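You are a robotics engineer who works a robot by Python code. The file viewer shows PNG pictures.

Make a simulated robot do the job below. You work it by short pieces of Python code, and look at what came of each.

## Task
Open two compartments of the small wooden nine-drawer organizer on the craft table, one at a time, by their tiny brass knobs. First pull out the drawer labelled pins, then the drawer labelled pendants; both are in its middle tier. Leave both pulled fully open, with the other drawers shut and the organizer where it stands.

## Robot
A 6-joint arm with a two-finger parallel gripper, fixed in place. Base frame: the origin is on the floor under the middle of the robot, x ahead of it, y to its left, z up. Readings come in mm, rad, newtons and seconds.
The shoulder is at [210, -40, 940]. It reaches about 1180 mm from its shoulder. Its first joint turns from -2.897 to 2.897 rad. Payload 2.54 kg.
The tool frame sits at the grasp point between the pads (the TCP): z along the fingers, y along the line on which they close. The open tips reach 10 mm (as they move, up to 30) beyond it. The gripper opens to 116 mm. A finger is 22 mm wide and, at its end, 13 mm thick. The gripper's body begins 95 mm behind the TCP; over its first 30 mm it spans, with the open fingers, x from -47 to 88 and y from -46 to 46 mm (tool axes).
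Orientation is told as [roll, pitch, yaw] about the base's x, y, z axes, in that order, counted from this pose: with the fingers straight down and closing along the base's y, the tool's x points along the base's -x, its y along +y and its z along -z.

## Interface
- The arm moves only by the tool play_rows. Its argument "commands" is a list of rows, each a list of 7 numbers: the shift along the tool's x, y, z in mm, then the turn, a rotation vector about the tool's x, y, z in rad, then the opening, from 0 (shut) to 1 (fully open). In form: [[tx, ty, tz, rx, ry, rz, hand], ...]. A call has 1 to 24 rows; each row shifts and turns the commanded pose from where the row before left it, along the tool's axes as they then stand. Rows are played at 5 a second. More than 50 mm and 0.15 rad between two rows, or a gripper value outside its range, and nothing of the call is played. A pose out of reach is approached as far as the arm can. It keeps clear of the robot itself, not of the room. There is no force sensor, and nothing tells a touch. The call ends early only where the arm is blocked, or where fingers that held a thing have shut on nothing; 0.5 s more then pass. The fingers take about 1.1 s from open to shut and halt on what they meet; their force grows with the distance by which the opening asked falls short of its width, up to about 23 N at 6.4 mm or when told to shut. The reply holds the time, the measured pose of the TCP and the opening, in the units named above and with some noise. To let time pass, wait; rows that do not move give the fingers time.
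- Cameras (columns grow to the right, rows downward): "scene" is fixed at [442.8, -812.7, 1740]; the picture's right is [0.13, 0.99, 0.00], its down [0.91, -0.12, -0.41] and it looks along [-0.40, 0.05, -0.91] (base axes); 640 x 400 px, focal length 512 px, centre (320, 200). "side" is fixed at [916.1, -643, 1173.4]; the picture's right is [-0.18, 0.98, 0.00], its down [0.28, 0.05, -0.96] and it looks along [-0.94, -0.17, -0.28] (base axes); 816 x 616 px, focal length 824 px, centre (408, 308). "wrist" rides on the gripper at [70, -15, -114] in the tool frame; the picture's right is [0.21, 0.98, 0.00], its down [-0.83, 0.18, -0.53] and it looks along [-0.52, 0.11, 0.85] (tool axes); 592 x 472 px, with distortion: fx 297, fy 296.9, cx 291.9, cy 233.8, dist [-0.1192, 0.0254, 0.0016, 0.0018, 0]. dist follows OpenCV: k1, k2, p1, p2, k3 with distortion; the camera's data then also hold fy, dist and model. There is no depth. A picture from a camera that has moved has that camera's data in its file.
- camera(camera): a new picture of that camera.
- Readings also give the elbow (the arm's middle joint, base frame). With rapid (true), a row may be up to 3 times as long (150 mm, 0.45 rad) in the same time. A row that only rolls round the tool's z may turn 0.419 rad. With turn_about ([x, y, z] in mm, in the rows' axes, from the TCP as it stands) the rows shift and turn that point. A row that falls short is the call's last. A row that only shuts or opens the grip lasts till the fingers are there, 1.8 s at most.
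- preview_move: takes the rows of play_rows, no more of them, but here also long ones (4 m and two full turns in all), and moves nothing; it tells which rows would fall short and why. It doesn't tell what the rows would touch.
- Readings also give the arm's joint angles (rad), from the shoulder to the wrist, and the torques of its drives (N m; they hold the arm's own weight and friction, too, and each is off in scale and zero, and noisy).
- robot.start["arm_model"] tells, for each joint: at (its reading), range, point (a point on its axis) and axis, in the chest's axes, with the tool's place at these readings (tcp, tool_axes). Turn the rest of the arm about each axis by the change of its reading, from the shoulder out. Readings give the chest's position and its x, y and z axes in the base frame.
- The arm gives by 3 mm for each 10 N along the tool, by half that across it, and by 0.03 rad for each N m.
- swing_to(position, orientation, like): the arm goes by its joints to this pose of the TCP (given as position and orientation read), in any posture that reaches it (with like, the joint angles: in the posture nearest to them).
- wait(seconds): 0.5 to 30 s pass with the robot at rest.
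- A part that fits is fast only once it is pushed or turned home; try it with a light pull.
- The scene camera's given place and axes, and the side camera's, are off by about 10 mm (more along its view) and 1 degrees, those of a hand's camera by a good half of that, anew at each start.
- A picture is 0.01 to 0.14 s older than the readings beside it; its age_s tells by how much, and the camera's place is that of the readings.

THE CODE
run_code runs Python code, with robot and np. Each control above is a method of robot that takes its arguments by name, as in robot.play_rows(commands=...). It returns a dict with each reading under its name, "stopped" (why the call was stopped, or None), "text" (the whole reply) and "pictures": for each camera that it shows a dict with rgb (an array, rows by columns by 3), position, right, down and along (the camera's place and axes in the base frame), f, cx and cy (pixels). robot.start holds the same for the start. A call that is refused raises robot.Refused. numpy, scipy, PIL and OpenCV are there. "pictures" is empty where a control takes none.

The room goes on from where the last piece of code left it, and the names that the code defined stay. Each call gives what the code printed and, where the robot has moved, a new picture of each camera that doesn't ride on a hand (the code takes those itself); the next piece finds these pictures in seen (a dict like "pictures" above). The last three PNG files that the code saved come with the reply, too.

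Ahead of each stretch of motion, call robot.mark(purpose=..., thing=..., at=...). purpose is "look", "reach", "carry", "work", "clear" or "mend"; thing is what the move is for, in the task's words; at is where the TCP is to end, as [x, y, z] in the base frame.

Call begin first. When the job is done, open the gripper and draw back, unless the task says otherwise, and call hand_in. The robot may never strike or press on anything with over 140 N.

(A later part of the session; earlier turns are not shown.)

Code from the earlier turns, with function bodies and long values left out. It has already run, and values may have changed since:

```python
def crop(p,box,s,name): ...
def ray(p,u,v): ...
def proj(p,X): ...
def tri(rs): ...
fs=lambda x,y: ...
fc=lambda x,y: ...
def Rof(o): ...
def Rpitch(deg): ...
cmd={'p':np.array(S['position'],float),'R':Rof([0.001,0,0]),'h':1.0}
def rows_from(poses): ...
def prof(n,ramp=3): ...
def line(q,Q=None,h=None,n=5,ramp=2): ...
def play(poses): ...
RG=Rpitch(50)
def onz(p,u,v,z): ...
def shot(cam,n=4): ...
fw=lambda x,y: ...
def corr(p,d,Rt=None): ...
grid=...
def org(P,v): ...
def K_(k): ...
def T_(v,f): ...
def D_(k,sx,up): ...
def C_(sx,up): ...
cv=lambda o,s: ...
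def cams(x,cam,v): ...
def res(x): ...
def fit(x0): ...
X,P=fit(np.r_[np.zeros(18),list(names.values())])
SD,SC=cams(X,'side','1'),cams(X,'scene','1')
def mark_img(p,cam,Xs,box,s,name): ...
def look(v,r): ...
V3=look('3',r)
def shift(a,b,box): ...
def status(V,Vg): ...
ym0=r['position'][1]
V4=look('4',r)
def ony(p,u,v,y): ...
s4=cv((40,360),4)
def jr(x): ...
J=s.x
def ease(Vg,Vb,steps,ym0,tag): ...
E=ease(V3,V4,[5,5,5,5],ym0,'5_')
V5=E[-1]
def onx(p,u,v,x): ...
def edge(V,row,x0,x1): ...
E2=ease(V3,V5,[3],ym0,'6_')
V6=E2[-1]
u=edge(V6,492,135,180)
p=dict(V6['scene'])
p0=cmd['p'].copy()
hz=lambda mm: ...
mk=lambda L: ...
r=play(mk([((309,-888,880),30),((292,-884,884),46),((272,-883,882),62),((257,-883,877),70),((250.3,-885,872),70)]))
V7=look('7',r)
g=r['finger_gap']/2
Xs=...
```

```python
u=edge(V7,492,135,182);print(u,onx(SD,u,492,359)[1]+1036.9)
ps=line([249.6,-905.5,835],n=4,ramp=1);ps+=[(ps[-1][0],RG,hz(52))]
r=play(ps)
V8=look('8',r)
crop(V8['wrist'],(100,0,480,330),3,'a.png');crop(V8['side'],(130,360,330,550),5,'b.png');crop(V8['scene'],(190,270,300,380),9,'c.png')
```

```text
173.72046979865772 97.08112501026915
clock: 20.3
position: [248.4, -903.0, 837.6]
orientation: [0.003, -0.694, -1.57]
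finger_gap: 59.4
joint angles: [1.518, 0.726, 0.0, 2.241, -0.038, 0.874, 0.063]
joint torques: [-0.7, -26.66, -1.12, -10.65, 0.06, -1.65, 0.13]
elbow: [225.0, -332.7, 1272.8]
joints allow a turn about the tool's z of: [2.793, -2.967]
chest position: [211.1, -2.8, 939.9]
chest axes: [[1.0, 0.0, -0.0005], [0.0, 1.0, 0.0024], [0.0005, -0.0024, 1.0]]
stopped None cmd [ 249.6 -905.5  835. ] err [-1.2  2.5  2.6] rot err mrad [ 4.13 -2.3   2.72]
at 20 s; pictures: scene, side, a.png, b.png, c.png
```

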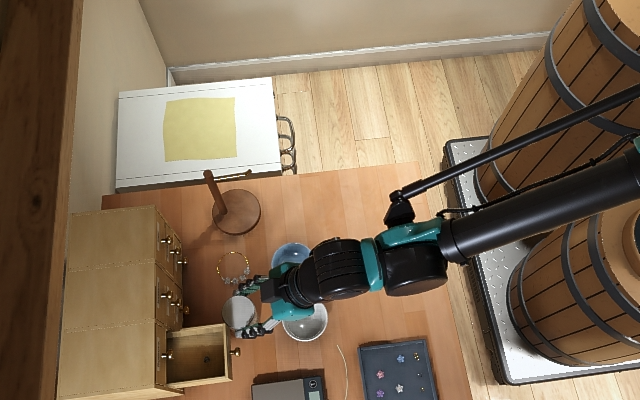

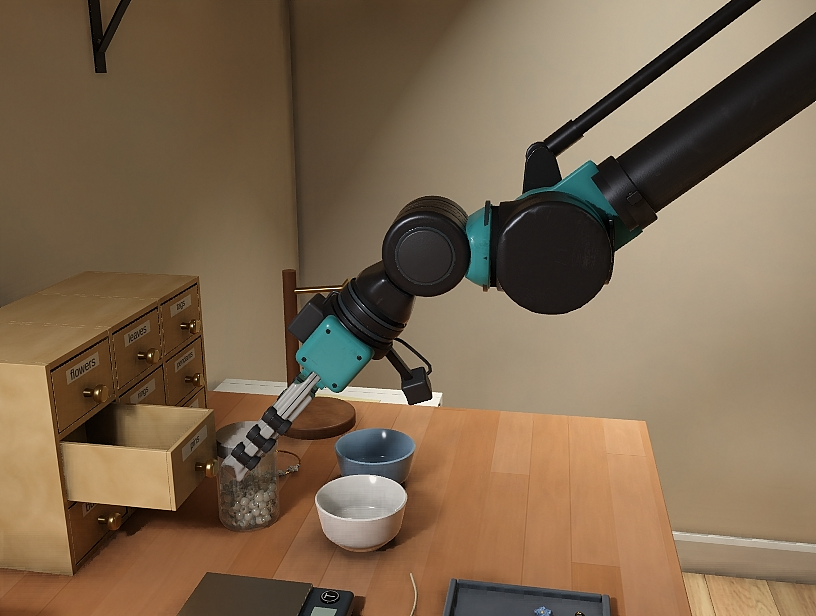

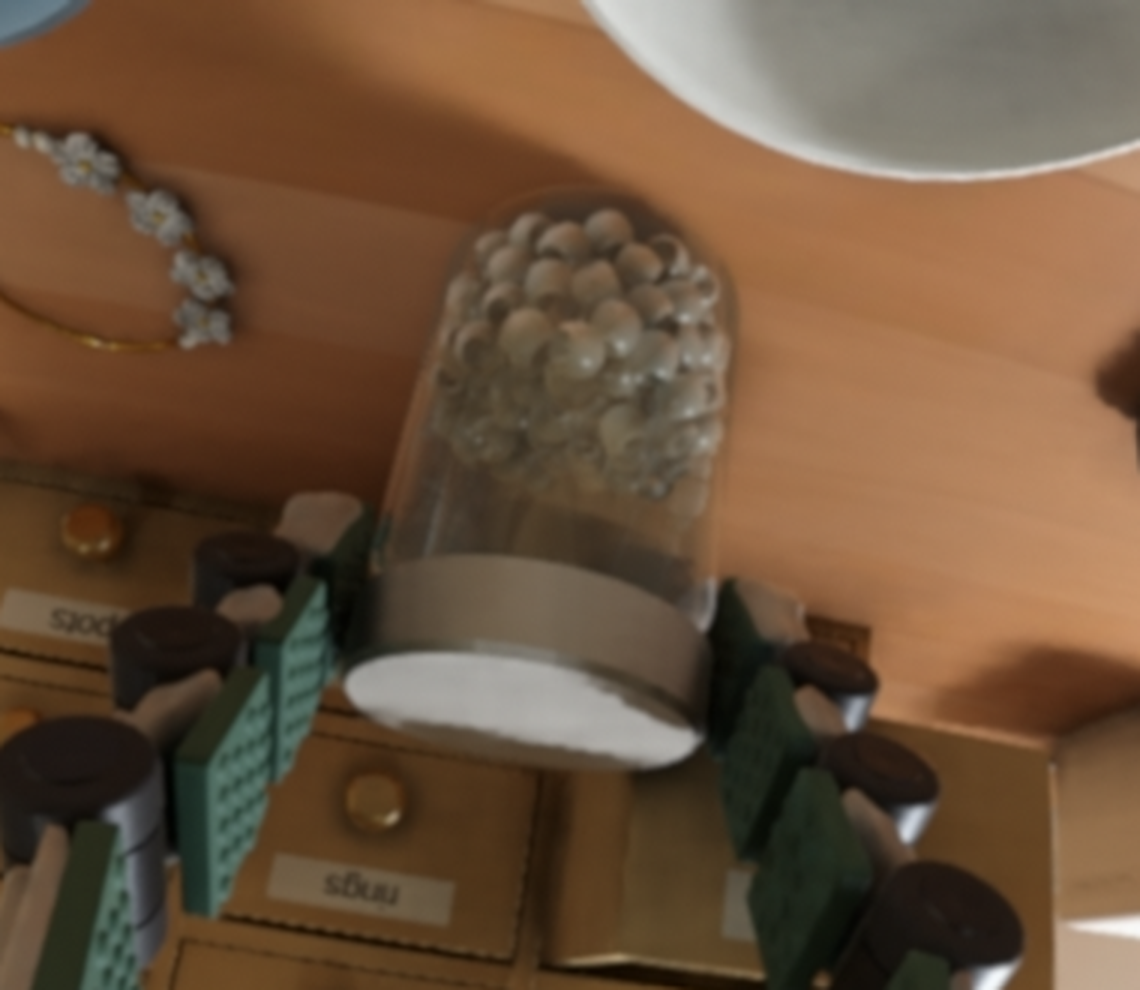

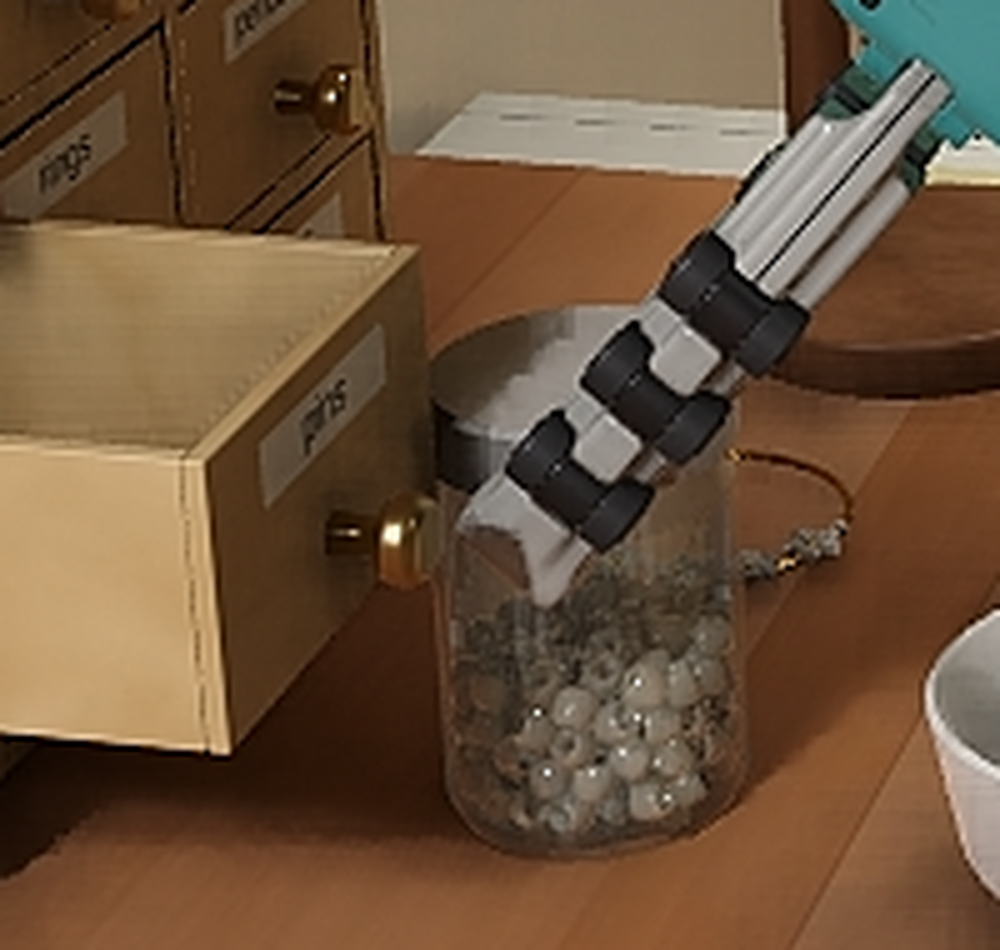

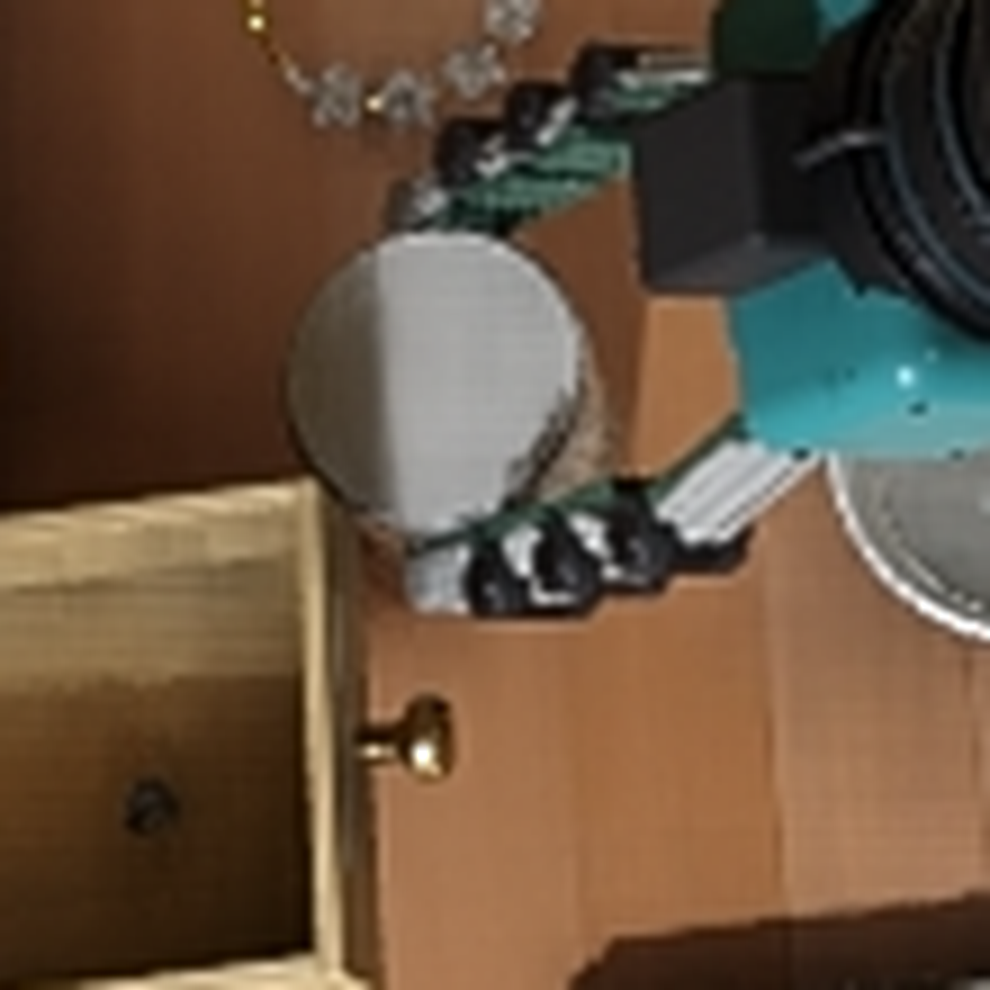

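```python
robot.mark(purpose='carry',thing='bead jar in the way of the drawer labelled pins',at=[232,-903,837])
p0=cmd['p'].copy()
r=play(mk([(p0+[-2,0.5,4],52),(p0+[-8.5,0.5,5.5],52),(p0+[-15,0,4],52),(p0+[-17,0,1.5],52),(p0+[-17,0,-0.7],52),(p0+[-17,0,-0.7],71)]))
V9=look('9',r)
crop(V9['wrist'],(100,0,480,330),3,'a.png');crop(V9['side'],(130,360,330,550),5,'b.png');crop(V9['scene'],(190,270,300,380),9,'c.png')
u=edge(V9,492,135,182);print(u,onx(SD,u,492,359)[1]+1036.9)
print(tri([ray(SD,*cv((130,360),5)(410,540)),ray(SC,*cv((190,270),9)(429,737))]))
```

```text
clock: 22.0
position: [231.7, -903.7, 836.3]
orientation: [-0.005, -0.698, -1.566]
finger_gap: 71.0
joint angles: [1.539, 0.726, 0.0, 2.246, -0.026, 0.869, 0.037]
joint torques: [-0.63, -26.96, -0.83, -10.63, 0.13, -1.75, 0.02]
elbow: [219.6, -335.6, 1274.2]
joints allow a turn about the tool's z of: [2.967, -2.967]
chest position: [211.1, -2.8, 939.9]
chest axes: [[1.0, 0.0, -0.0005], [0.0, 1.0, 0.0024], [0.0005, -0.0024, 1.0]]
stopped None cmd [ 232.6 -905.5  834.3] err [-0.9  1.8  2. ] rot err mrad [0.12 3.83 1.58]
173.7208053691275 97.081421182339
(array([ 316.14, -925.23,  835.01]), [0.0, 0.0])
at 22 s; pictures: scene, side, a.png, b.png, c.png
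```

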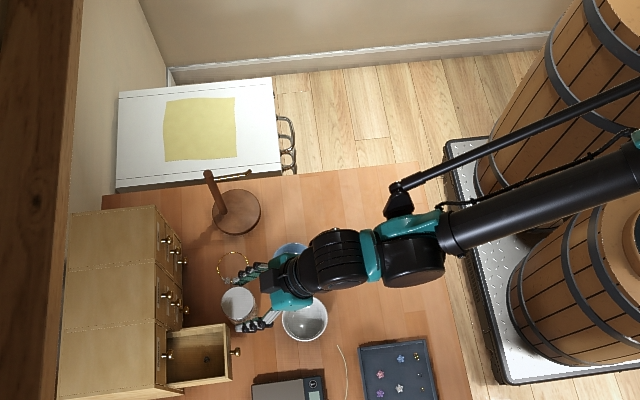

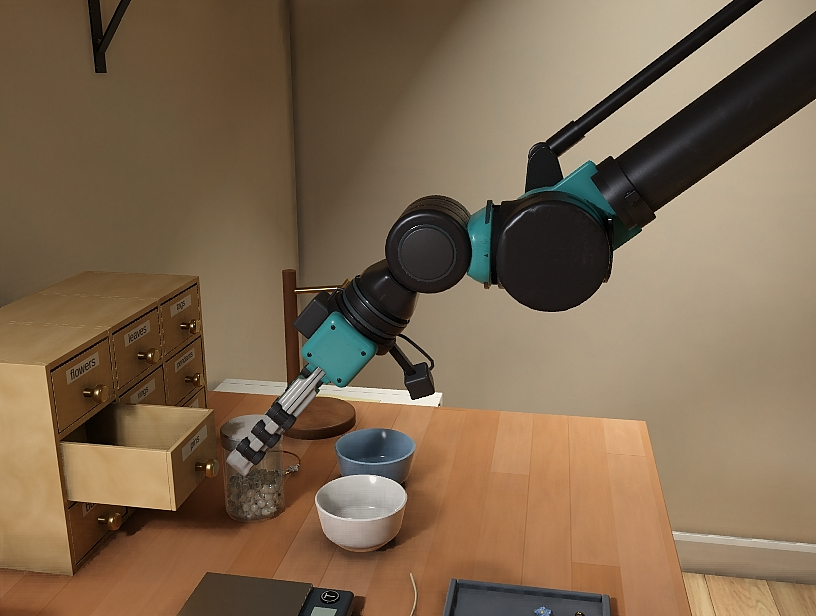

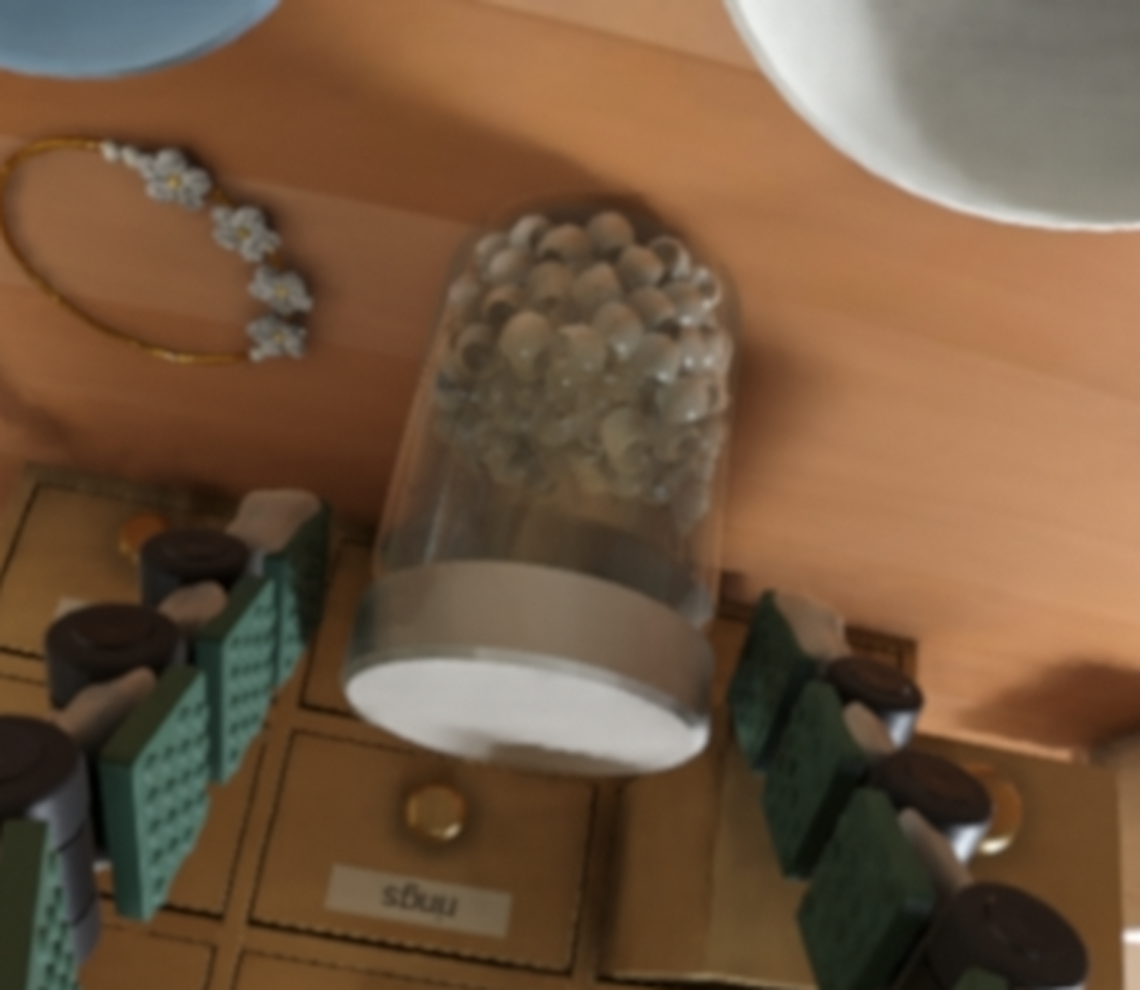

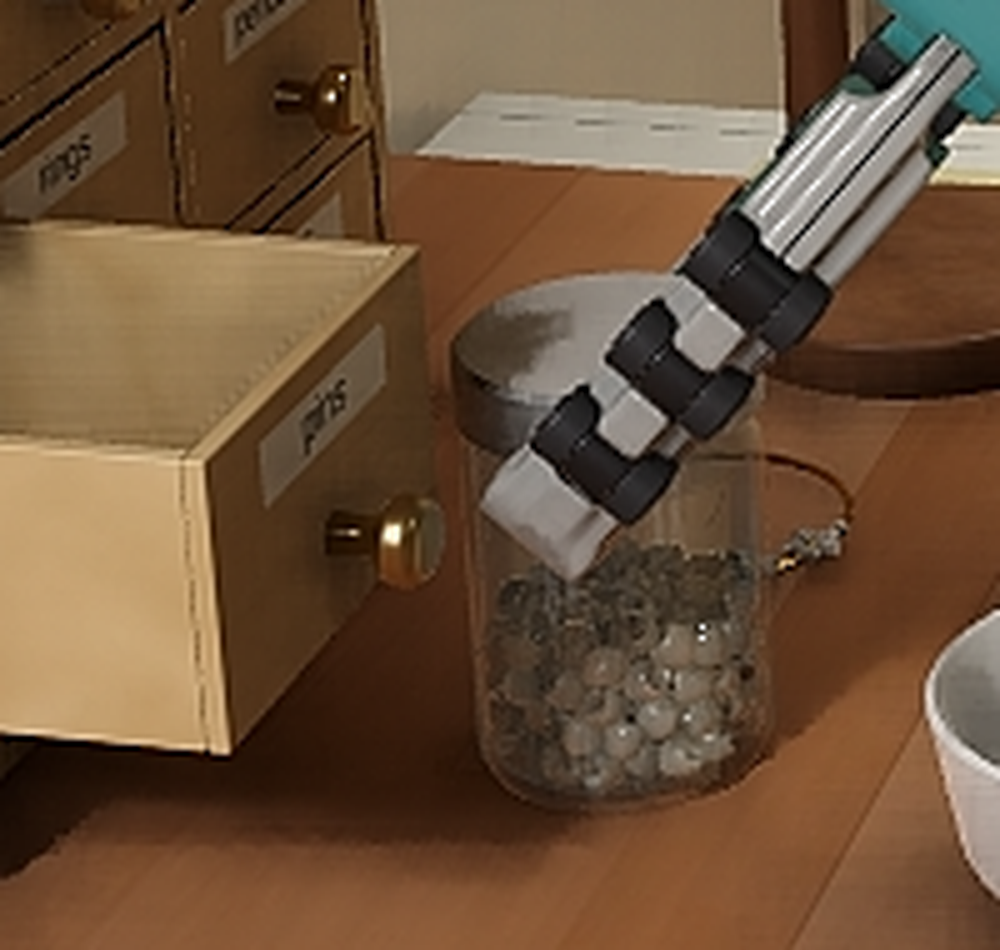

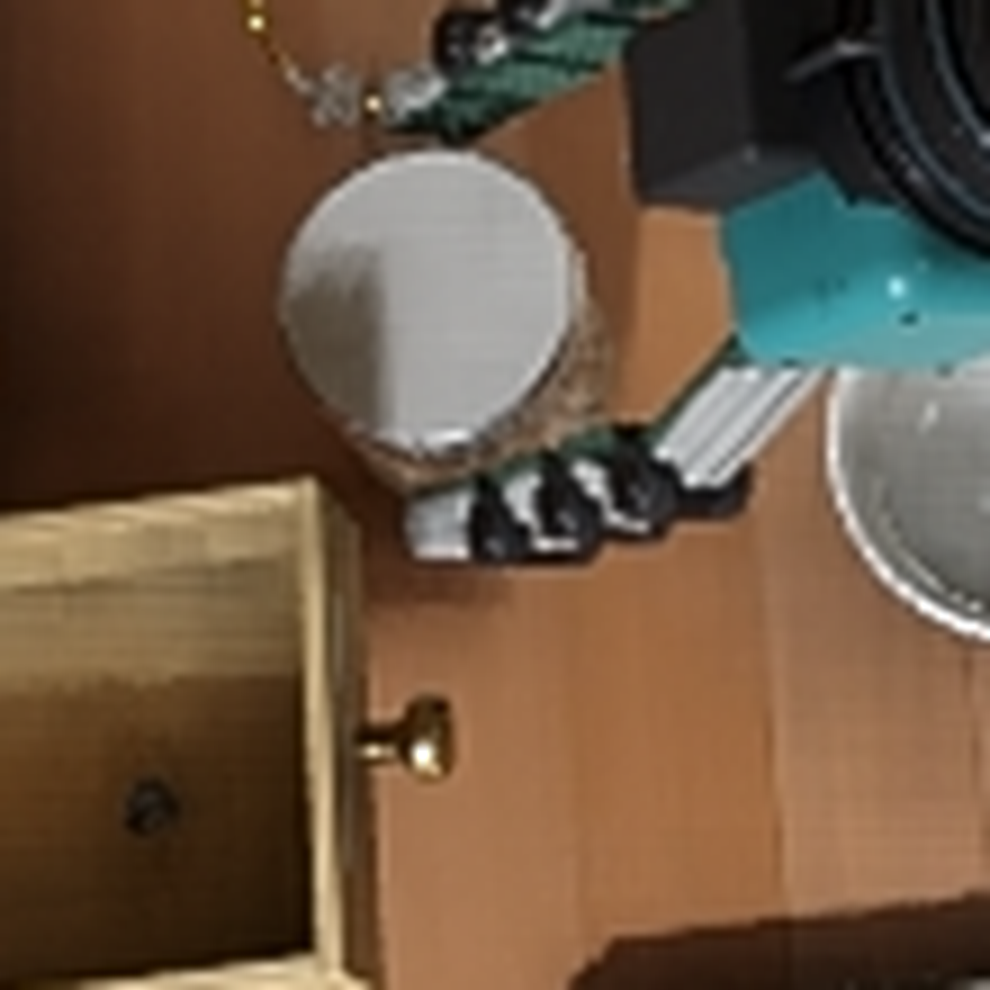

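```python
robot.mark(purpose='reach',thing='knob of the drawer labelled pins',at=[316,-908,850])
r=play(mk([((232.6,-901,843),71),((232.6,-893,860),71),((235,-886,876),71),((251,-883,884),62),((277,-883,885),46),((301,-885,882),32),((314,-891,873),27),((316.4,-899,861.5),27),((316.4,-906,853),27),((316.4,-910.2,847.8),27),((316.4,-910.2,847.8),12.2)]))
V10=look('10',r);status(V10,V3)
u=edge(V10,492,150,185);print(u,onx(SD,u,492,359)[1]+1036.9)
crop(V10['wrist'],(120,80,400,330),4,'a.png');crop(V10['side'],(130,360,330,550),5,'b.png');crop(V10['scene'],(190,270,300,380),9,'c.png')
```

```text
clock: 25.1
position: [316.3, -907.7, 849.4]
orientation: [-0.001, -0.696, -1.569]
finger_gap: 15.8
joint angles: [1.422, 0.731, 0.0, 2.199, -0.12, 0.881, 0.19]
joint torques: [0.79, -27.72, -1.39, -11.4, -0.19, -1.59, 0.04]
elbow: [254.9, -334.1, 1270.1]
joints allow a turn about the tool's z of: [2.793, -3.142]
chest position: [211.2, -2.8, 939.9]
chest axes: [[1.0, 0.0, -0.0006], [0.0, 1.0, 0.0025], [0.0006, -0.0025, 1.0]]
stopped None cmd [ 316.4 -910.2  847.8] err [-0.1  2.5  1.6] rot err mrad [2.13 0.77 1.15]
{'org': (array([0.31, 0.01], dtype=float32), 0.89), 'orgsc': (array([0.2 , 0.01], dtype=float32), 0.91), 'jar': (array([9, 9]), 0), 'knob': (array([-0.05,  1.32], dtype=float32), 0.84)}
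173.66859673024524 97.03534159624974
at 25 s; pictures: scene, side, a.png, b.png, c.png
```

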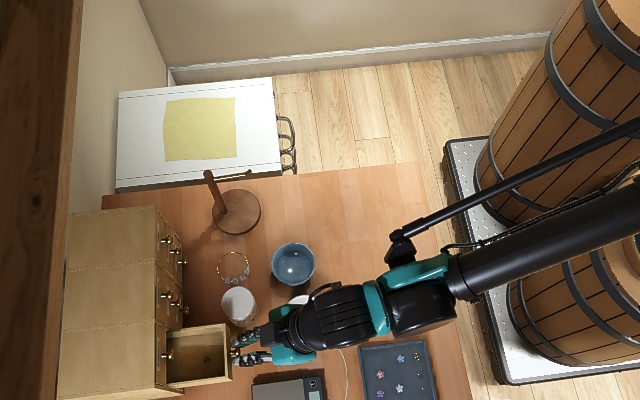

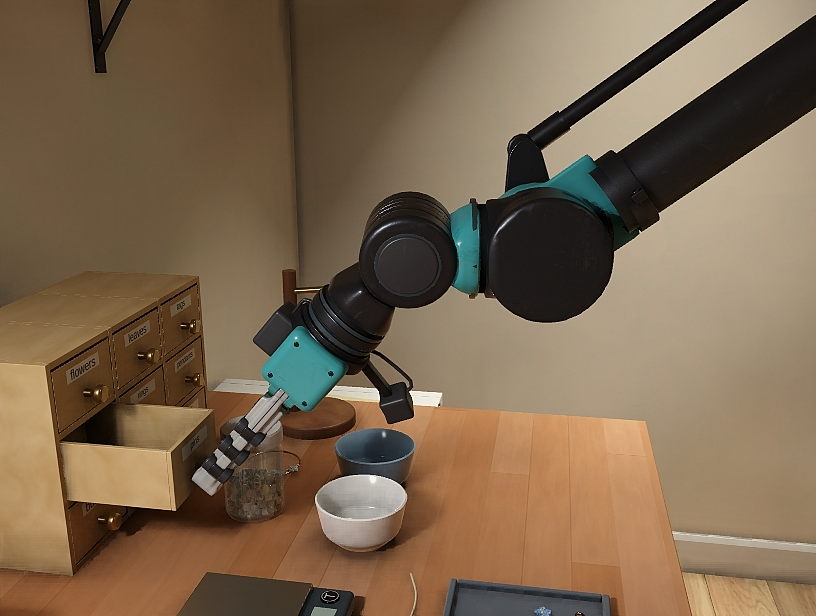

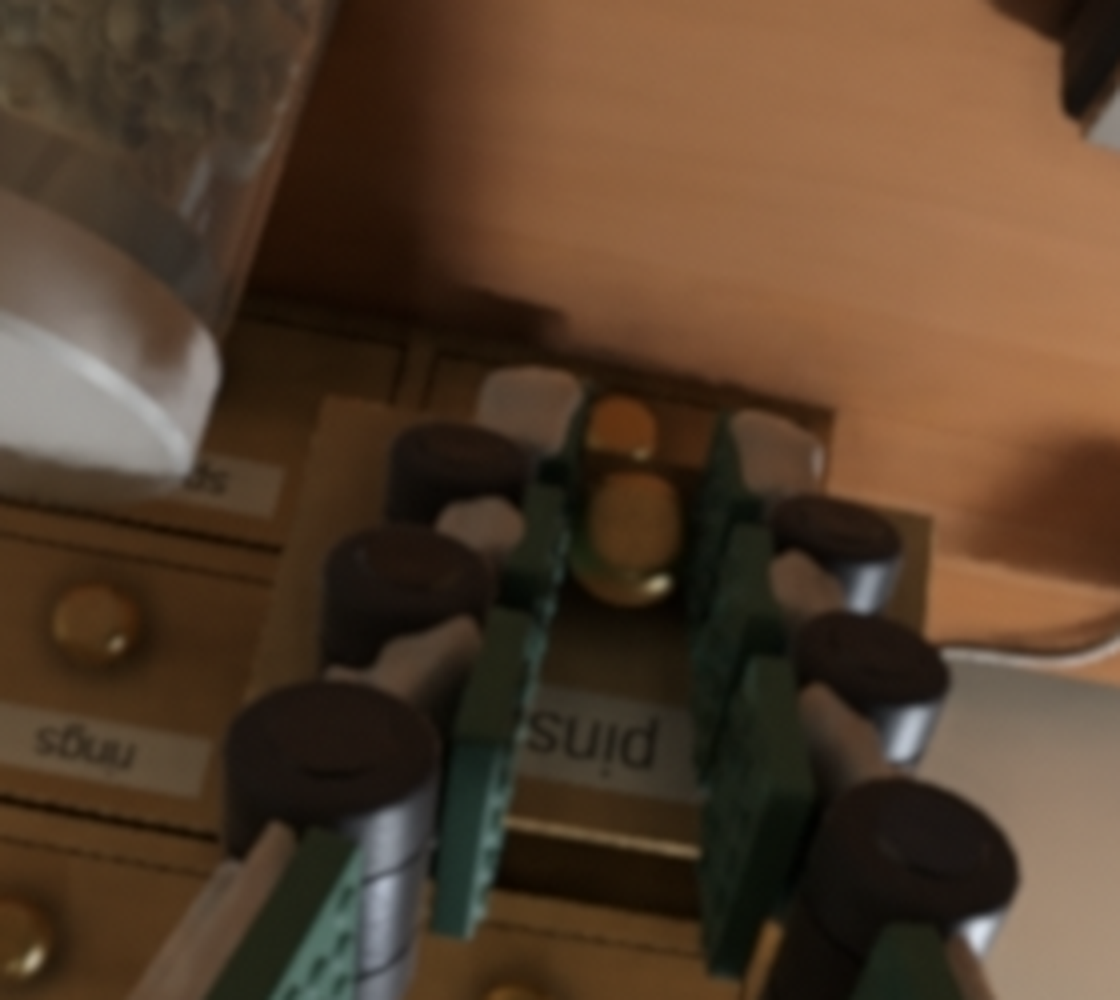

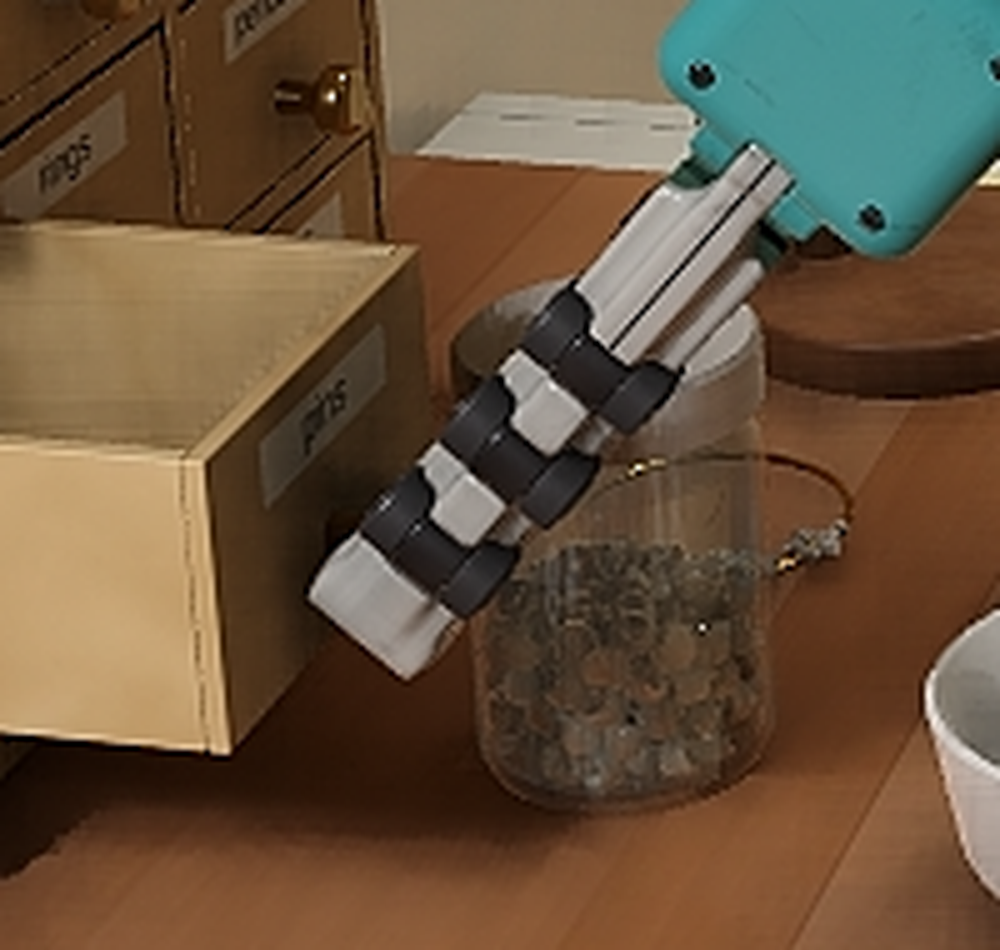

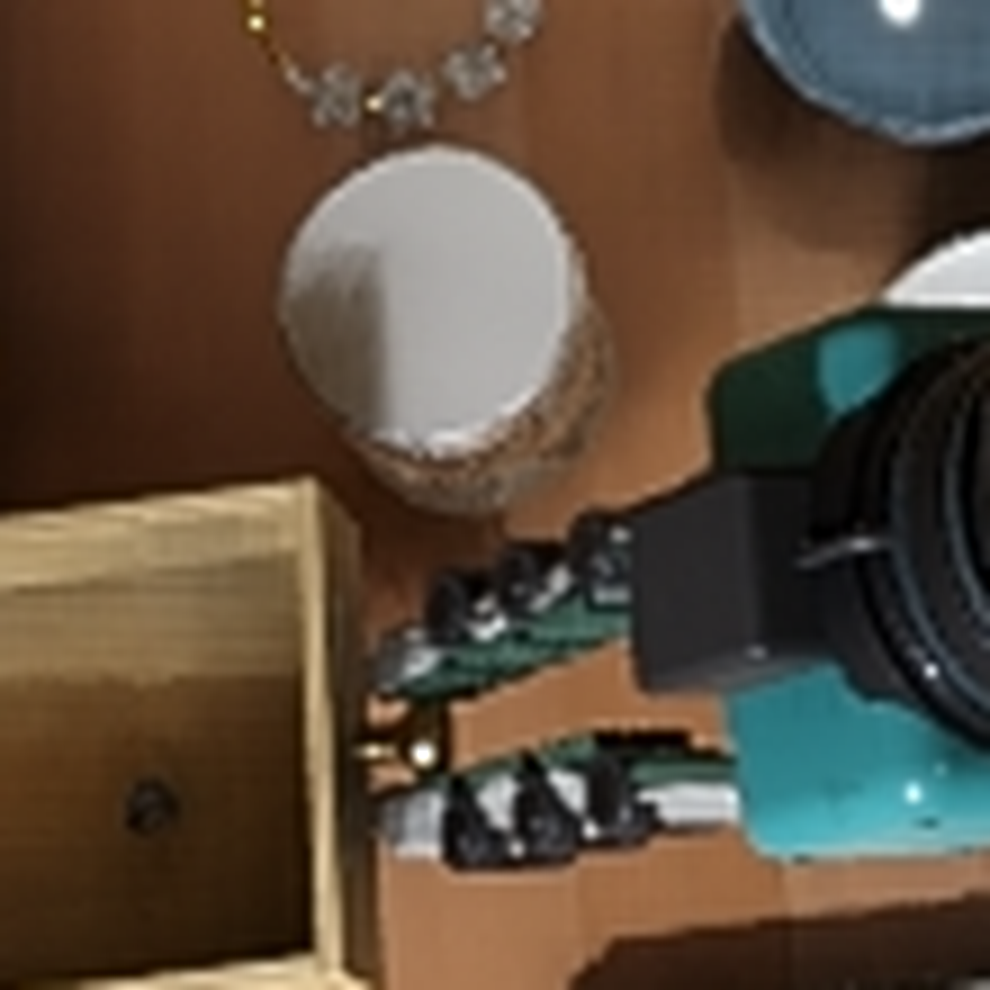

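```python
robot.mark(purpose='work',thing='drawer labelled pins',at=[316,-899,850])
def st2(V,B):
    s=dict(org=shift(B['side'],V['side'],(5,335,112,405)),orglow=shift(B['side'],V['side'],(40,520,125,585)),orgsc=shift(B['scene'],V['scene'],(90,198,165,260)),knob=shift(B['wrist'],V['wrist'],(258,190,298,236)))
    print(s);return s
last=97.05;E3=[]
for i in range(5):
    r=play(line(cmd['p']+[0,4,0],n=1));V=look('11_%d'%i,r);E3.append(V);s=st2(V,V10)
    u=edge(V,503,160,205);t=onx(SD,u,503,359)[1]+1036.9;print('travel',t,'\n')
    if s['org'][0][0]>.5 or np.abs(s['knob'][0]).max()>.8 or t-last<2: print('HALT');break
    last=t
crop(V['wrist'],(120,80,400,330),4,'a.png');crop(V['side'],(40,360,300,580),4,'b.png');crop(V['scene'],(140,280,290,400),7,'c.png')
```

```text
clock: 25.7
position: [316.3, -906.0, 848.4]
orientation: [0.001, -0.698, -1.569]
finger_gap: 15.8
joint angles: [1.422, 0.726, 0.0, 2.204, -0.122, 0.88, 0.19]
joint torques: [0.35, -28.55, -1.09, -10.2, -0.06, -0.91, -0.05]
elbow: [254.4, -331.3, 1272.5]
joints allow a turn about the tool's z of: [2.793, -3.142]
chest position: [211.2, -3.0, 939.9]
chest axes: [[1.0, -0.0001, -0.0006], [0.0001, 1.0, 0.0026], [0.0006, -0.0026, 1.0]]
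stopped None cmd [ 316.4 -906.2  847.8] err [-0.1  0.2  0.6] rot err mrad [ 0.13 -0.77  2.44]
{'org': (array([ 0.35, -0.04], dtype=float32), 0.97), 'orglow': (array([ 0.35, -0.1 ], dtype=float32), 0.97), 'orgsc': (array([-0.01, -0.02], dtype=float32), 0.99), 'knob': (array([ 0.04, -0.02], dtype=float32), 0.99)}
travel 99.75783680738755 

clock: 26.3
position: [315.5, -903.2, 848.5]
orientation: [-0.001, -0.7, -1.57]
finger_gap: 15.8
joint angles: [1.422, 0.719, 0.0, 2.211, -0.126, 0.878, 0.194]
joint torques: [-2.44, -28.93, -1.6, -9.76, 0.47, 0.13, 0.0]
elbow: [251.1, -329.6, 1276.9]
joints allow a turn about the tool's z of: [2.793, -3.142]
chest position: [211.1, -3.2, 939.9]
chest axes: [[1.0, -0.0001, -0.0005], [0.0001, 1.0, 0.0028], [0.0005, -0.0028, 1.0]]
stopped None cmd [ 316.4 -902.2  847.8] err [-0.9 -1.   0.7] rot err mrad [-1.87  0.76  0.15]
{'org': (array([9, 9]), 0), 'orglow': (array([ 3.4 , -0.08], dtype=float32), 0.92), 'orgsc': (array([0.24, 0.05], dtype=float32), 0.93), 'knob': (array([-0.18,  0.78], dtype=float32), 0.96)}
travel 103.10962215904044 

HALT
at 26 s; pictures: scene, side, a.png, b.png, c.png
```

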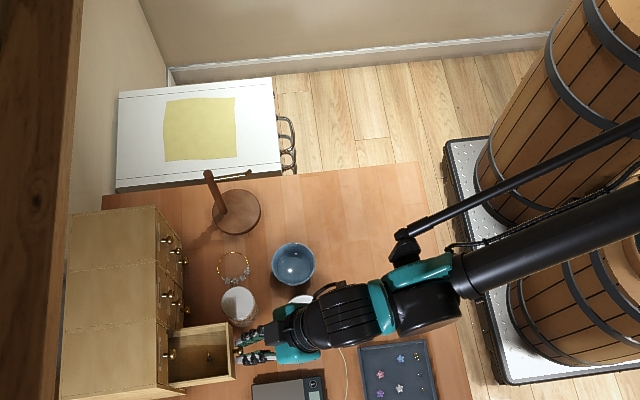

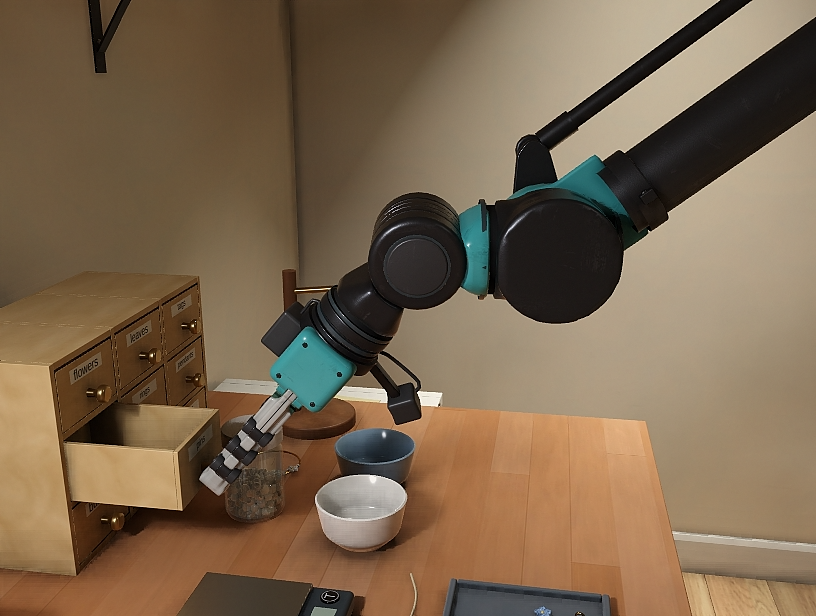

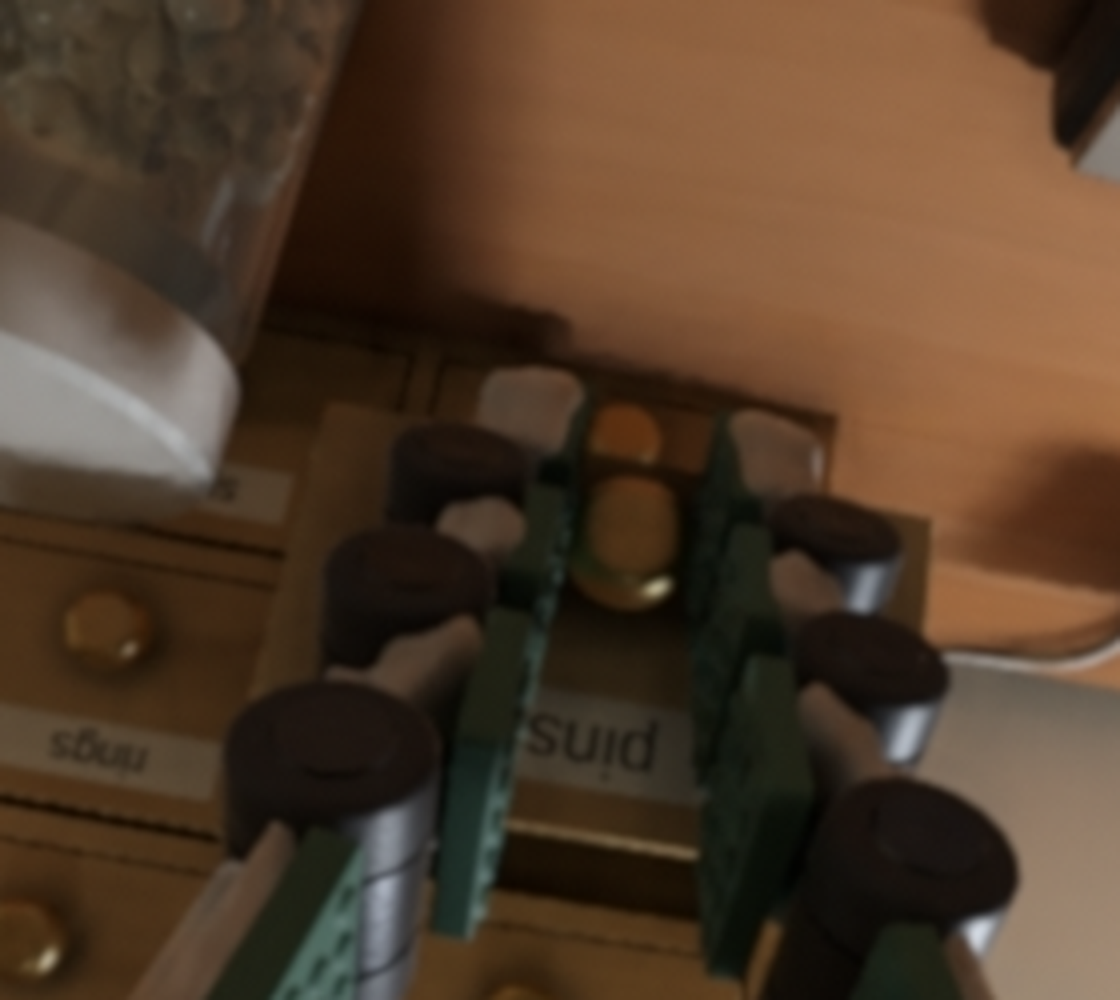

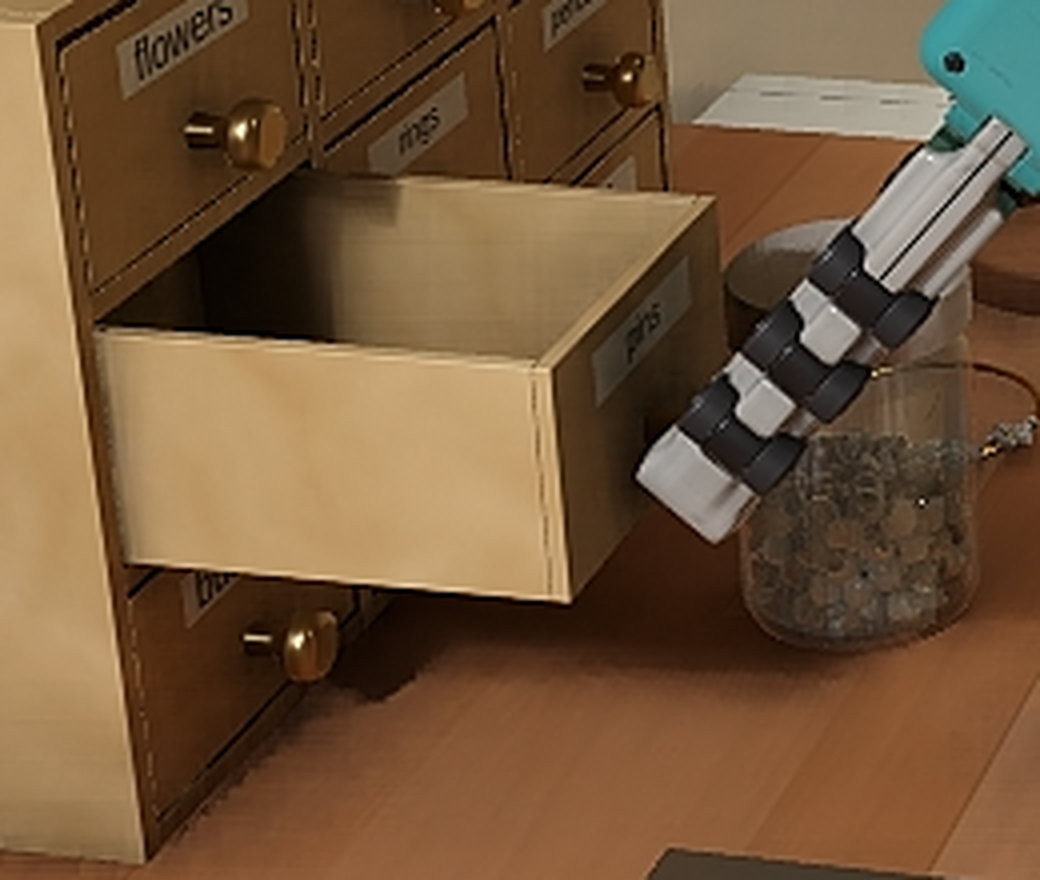

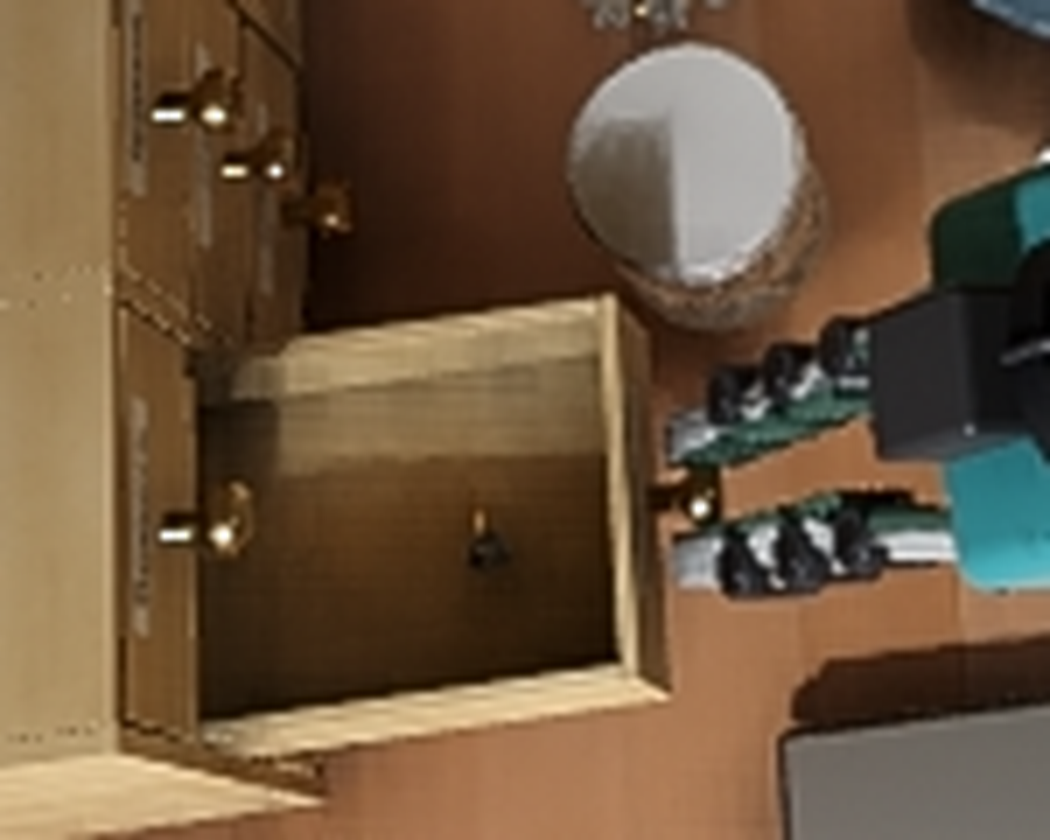

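```python
robot.mark(purpose='clear',thing='knob of the drawer labelled pins',at=[316,-902,849])
r=play(mk([(cmd['p'],30)]))
robot.mark(purpose='reach',thing='knob of the drawer labelled pendants',at=[124,-1005,850])
r=play(mk([((316.4,-897,854),30),((315,-888,867),30),((301,-881,881),30),((273,-879,889),30),((239,-883,894),30),((204,-893,897),30),((172,-909,898),30),((146,-930,897),30),((130,-953,893),30),((124.5,-972,884),30),((124,-985,873.5),30),((124,-991.5,866),30)]))
V12=look('12',r)
g=r['finger_gap']/2
Xs=[K_(k)(P) for k in grid]+[T_('12',lambda P:[x,y,P['L']])(P) for x in(-10.5,10.5) for y in(-g,g)]+[D_(k,s,u)(P) for k in('pendants','pots') for s in(-1,1) for u in(0,1)]
mark_img(V12['wrist'],cams(X,'wrist','12'),Xs,(170,40,400,270),5,'a.png')
mark_img(V12['side'],SD,Xs,(140,290,280,430),8,'b.png')
mark_img(V12['scene'],SC,Xs,(140,200,240,300),10,'c.png')
```

```text
clock: 27.2
position: [316.3, -898.9, 847.9]
orientation: [-0.003, -0.7, -1.57]
finger_gap: 29.8
joint angles: [1.421, 0.716, 0.0, 2.215, -0.127, 0.88, 0.195]
joint torques: [-0.5, -26.44, -1.25, -11.22, -0.01, -1.65, 0.01]
elbow: [253.7, -330.5, 1273.6]
joints allow a turn about the tool's z of: [2.793, -3.142]
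chest position: [211.2, -2.7, 939.9]
chest axes: [[1.0, 0.0001, -0.0005], [-0.0001, 1.0, 0.0024], [0.0005, -0.0024, 1.0]]
stopped None cmd [ 316.4 -902.2  847.8] err [-0.1  3.3  0.1] rot err mrad [-1.87  2.3  -1.13]
clock: 30.1
position: [122.7, -989.9, 867.3]
orientation: [-0.003, -0.698, -1.569]
finger_gap: 29.8
joint angles: [1.681, 0.866, 0.0, 2.018, 0.091, 0.874, -0.143]
joint torques: [-0.31, -30.97, -1.13, -11.86, 0.2, -1.83, -0.02]
elbow: [175.8, -376.8, 1227.6]
joints allow a turn about the tool's z of: [3.142, -2.793]
chest position: [211.0, -3.1, 939.9]
chest axes: [[1.0, -0.0001, -0.0004], [0.0001, 1.0, 0.0027], [0.0003, -0.0027, 1.0]]
stopped None cmd [ 124.  -991.5  866. ] err [-1.3  1.6  1.3] rot err mrad [ 0.13  2.3  -0.13]
at 30 s; pictures: scene, side, a.png, b.png, c.png
```

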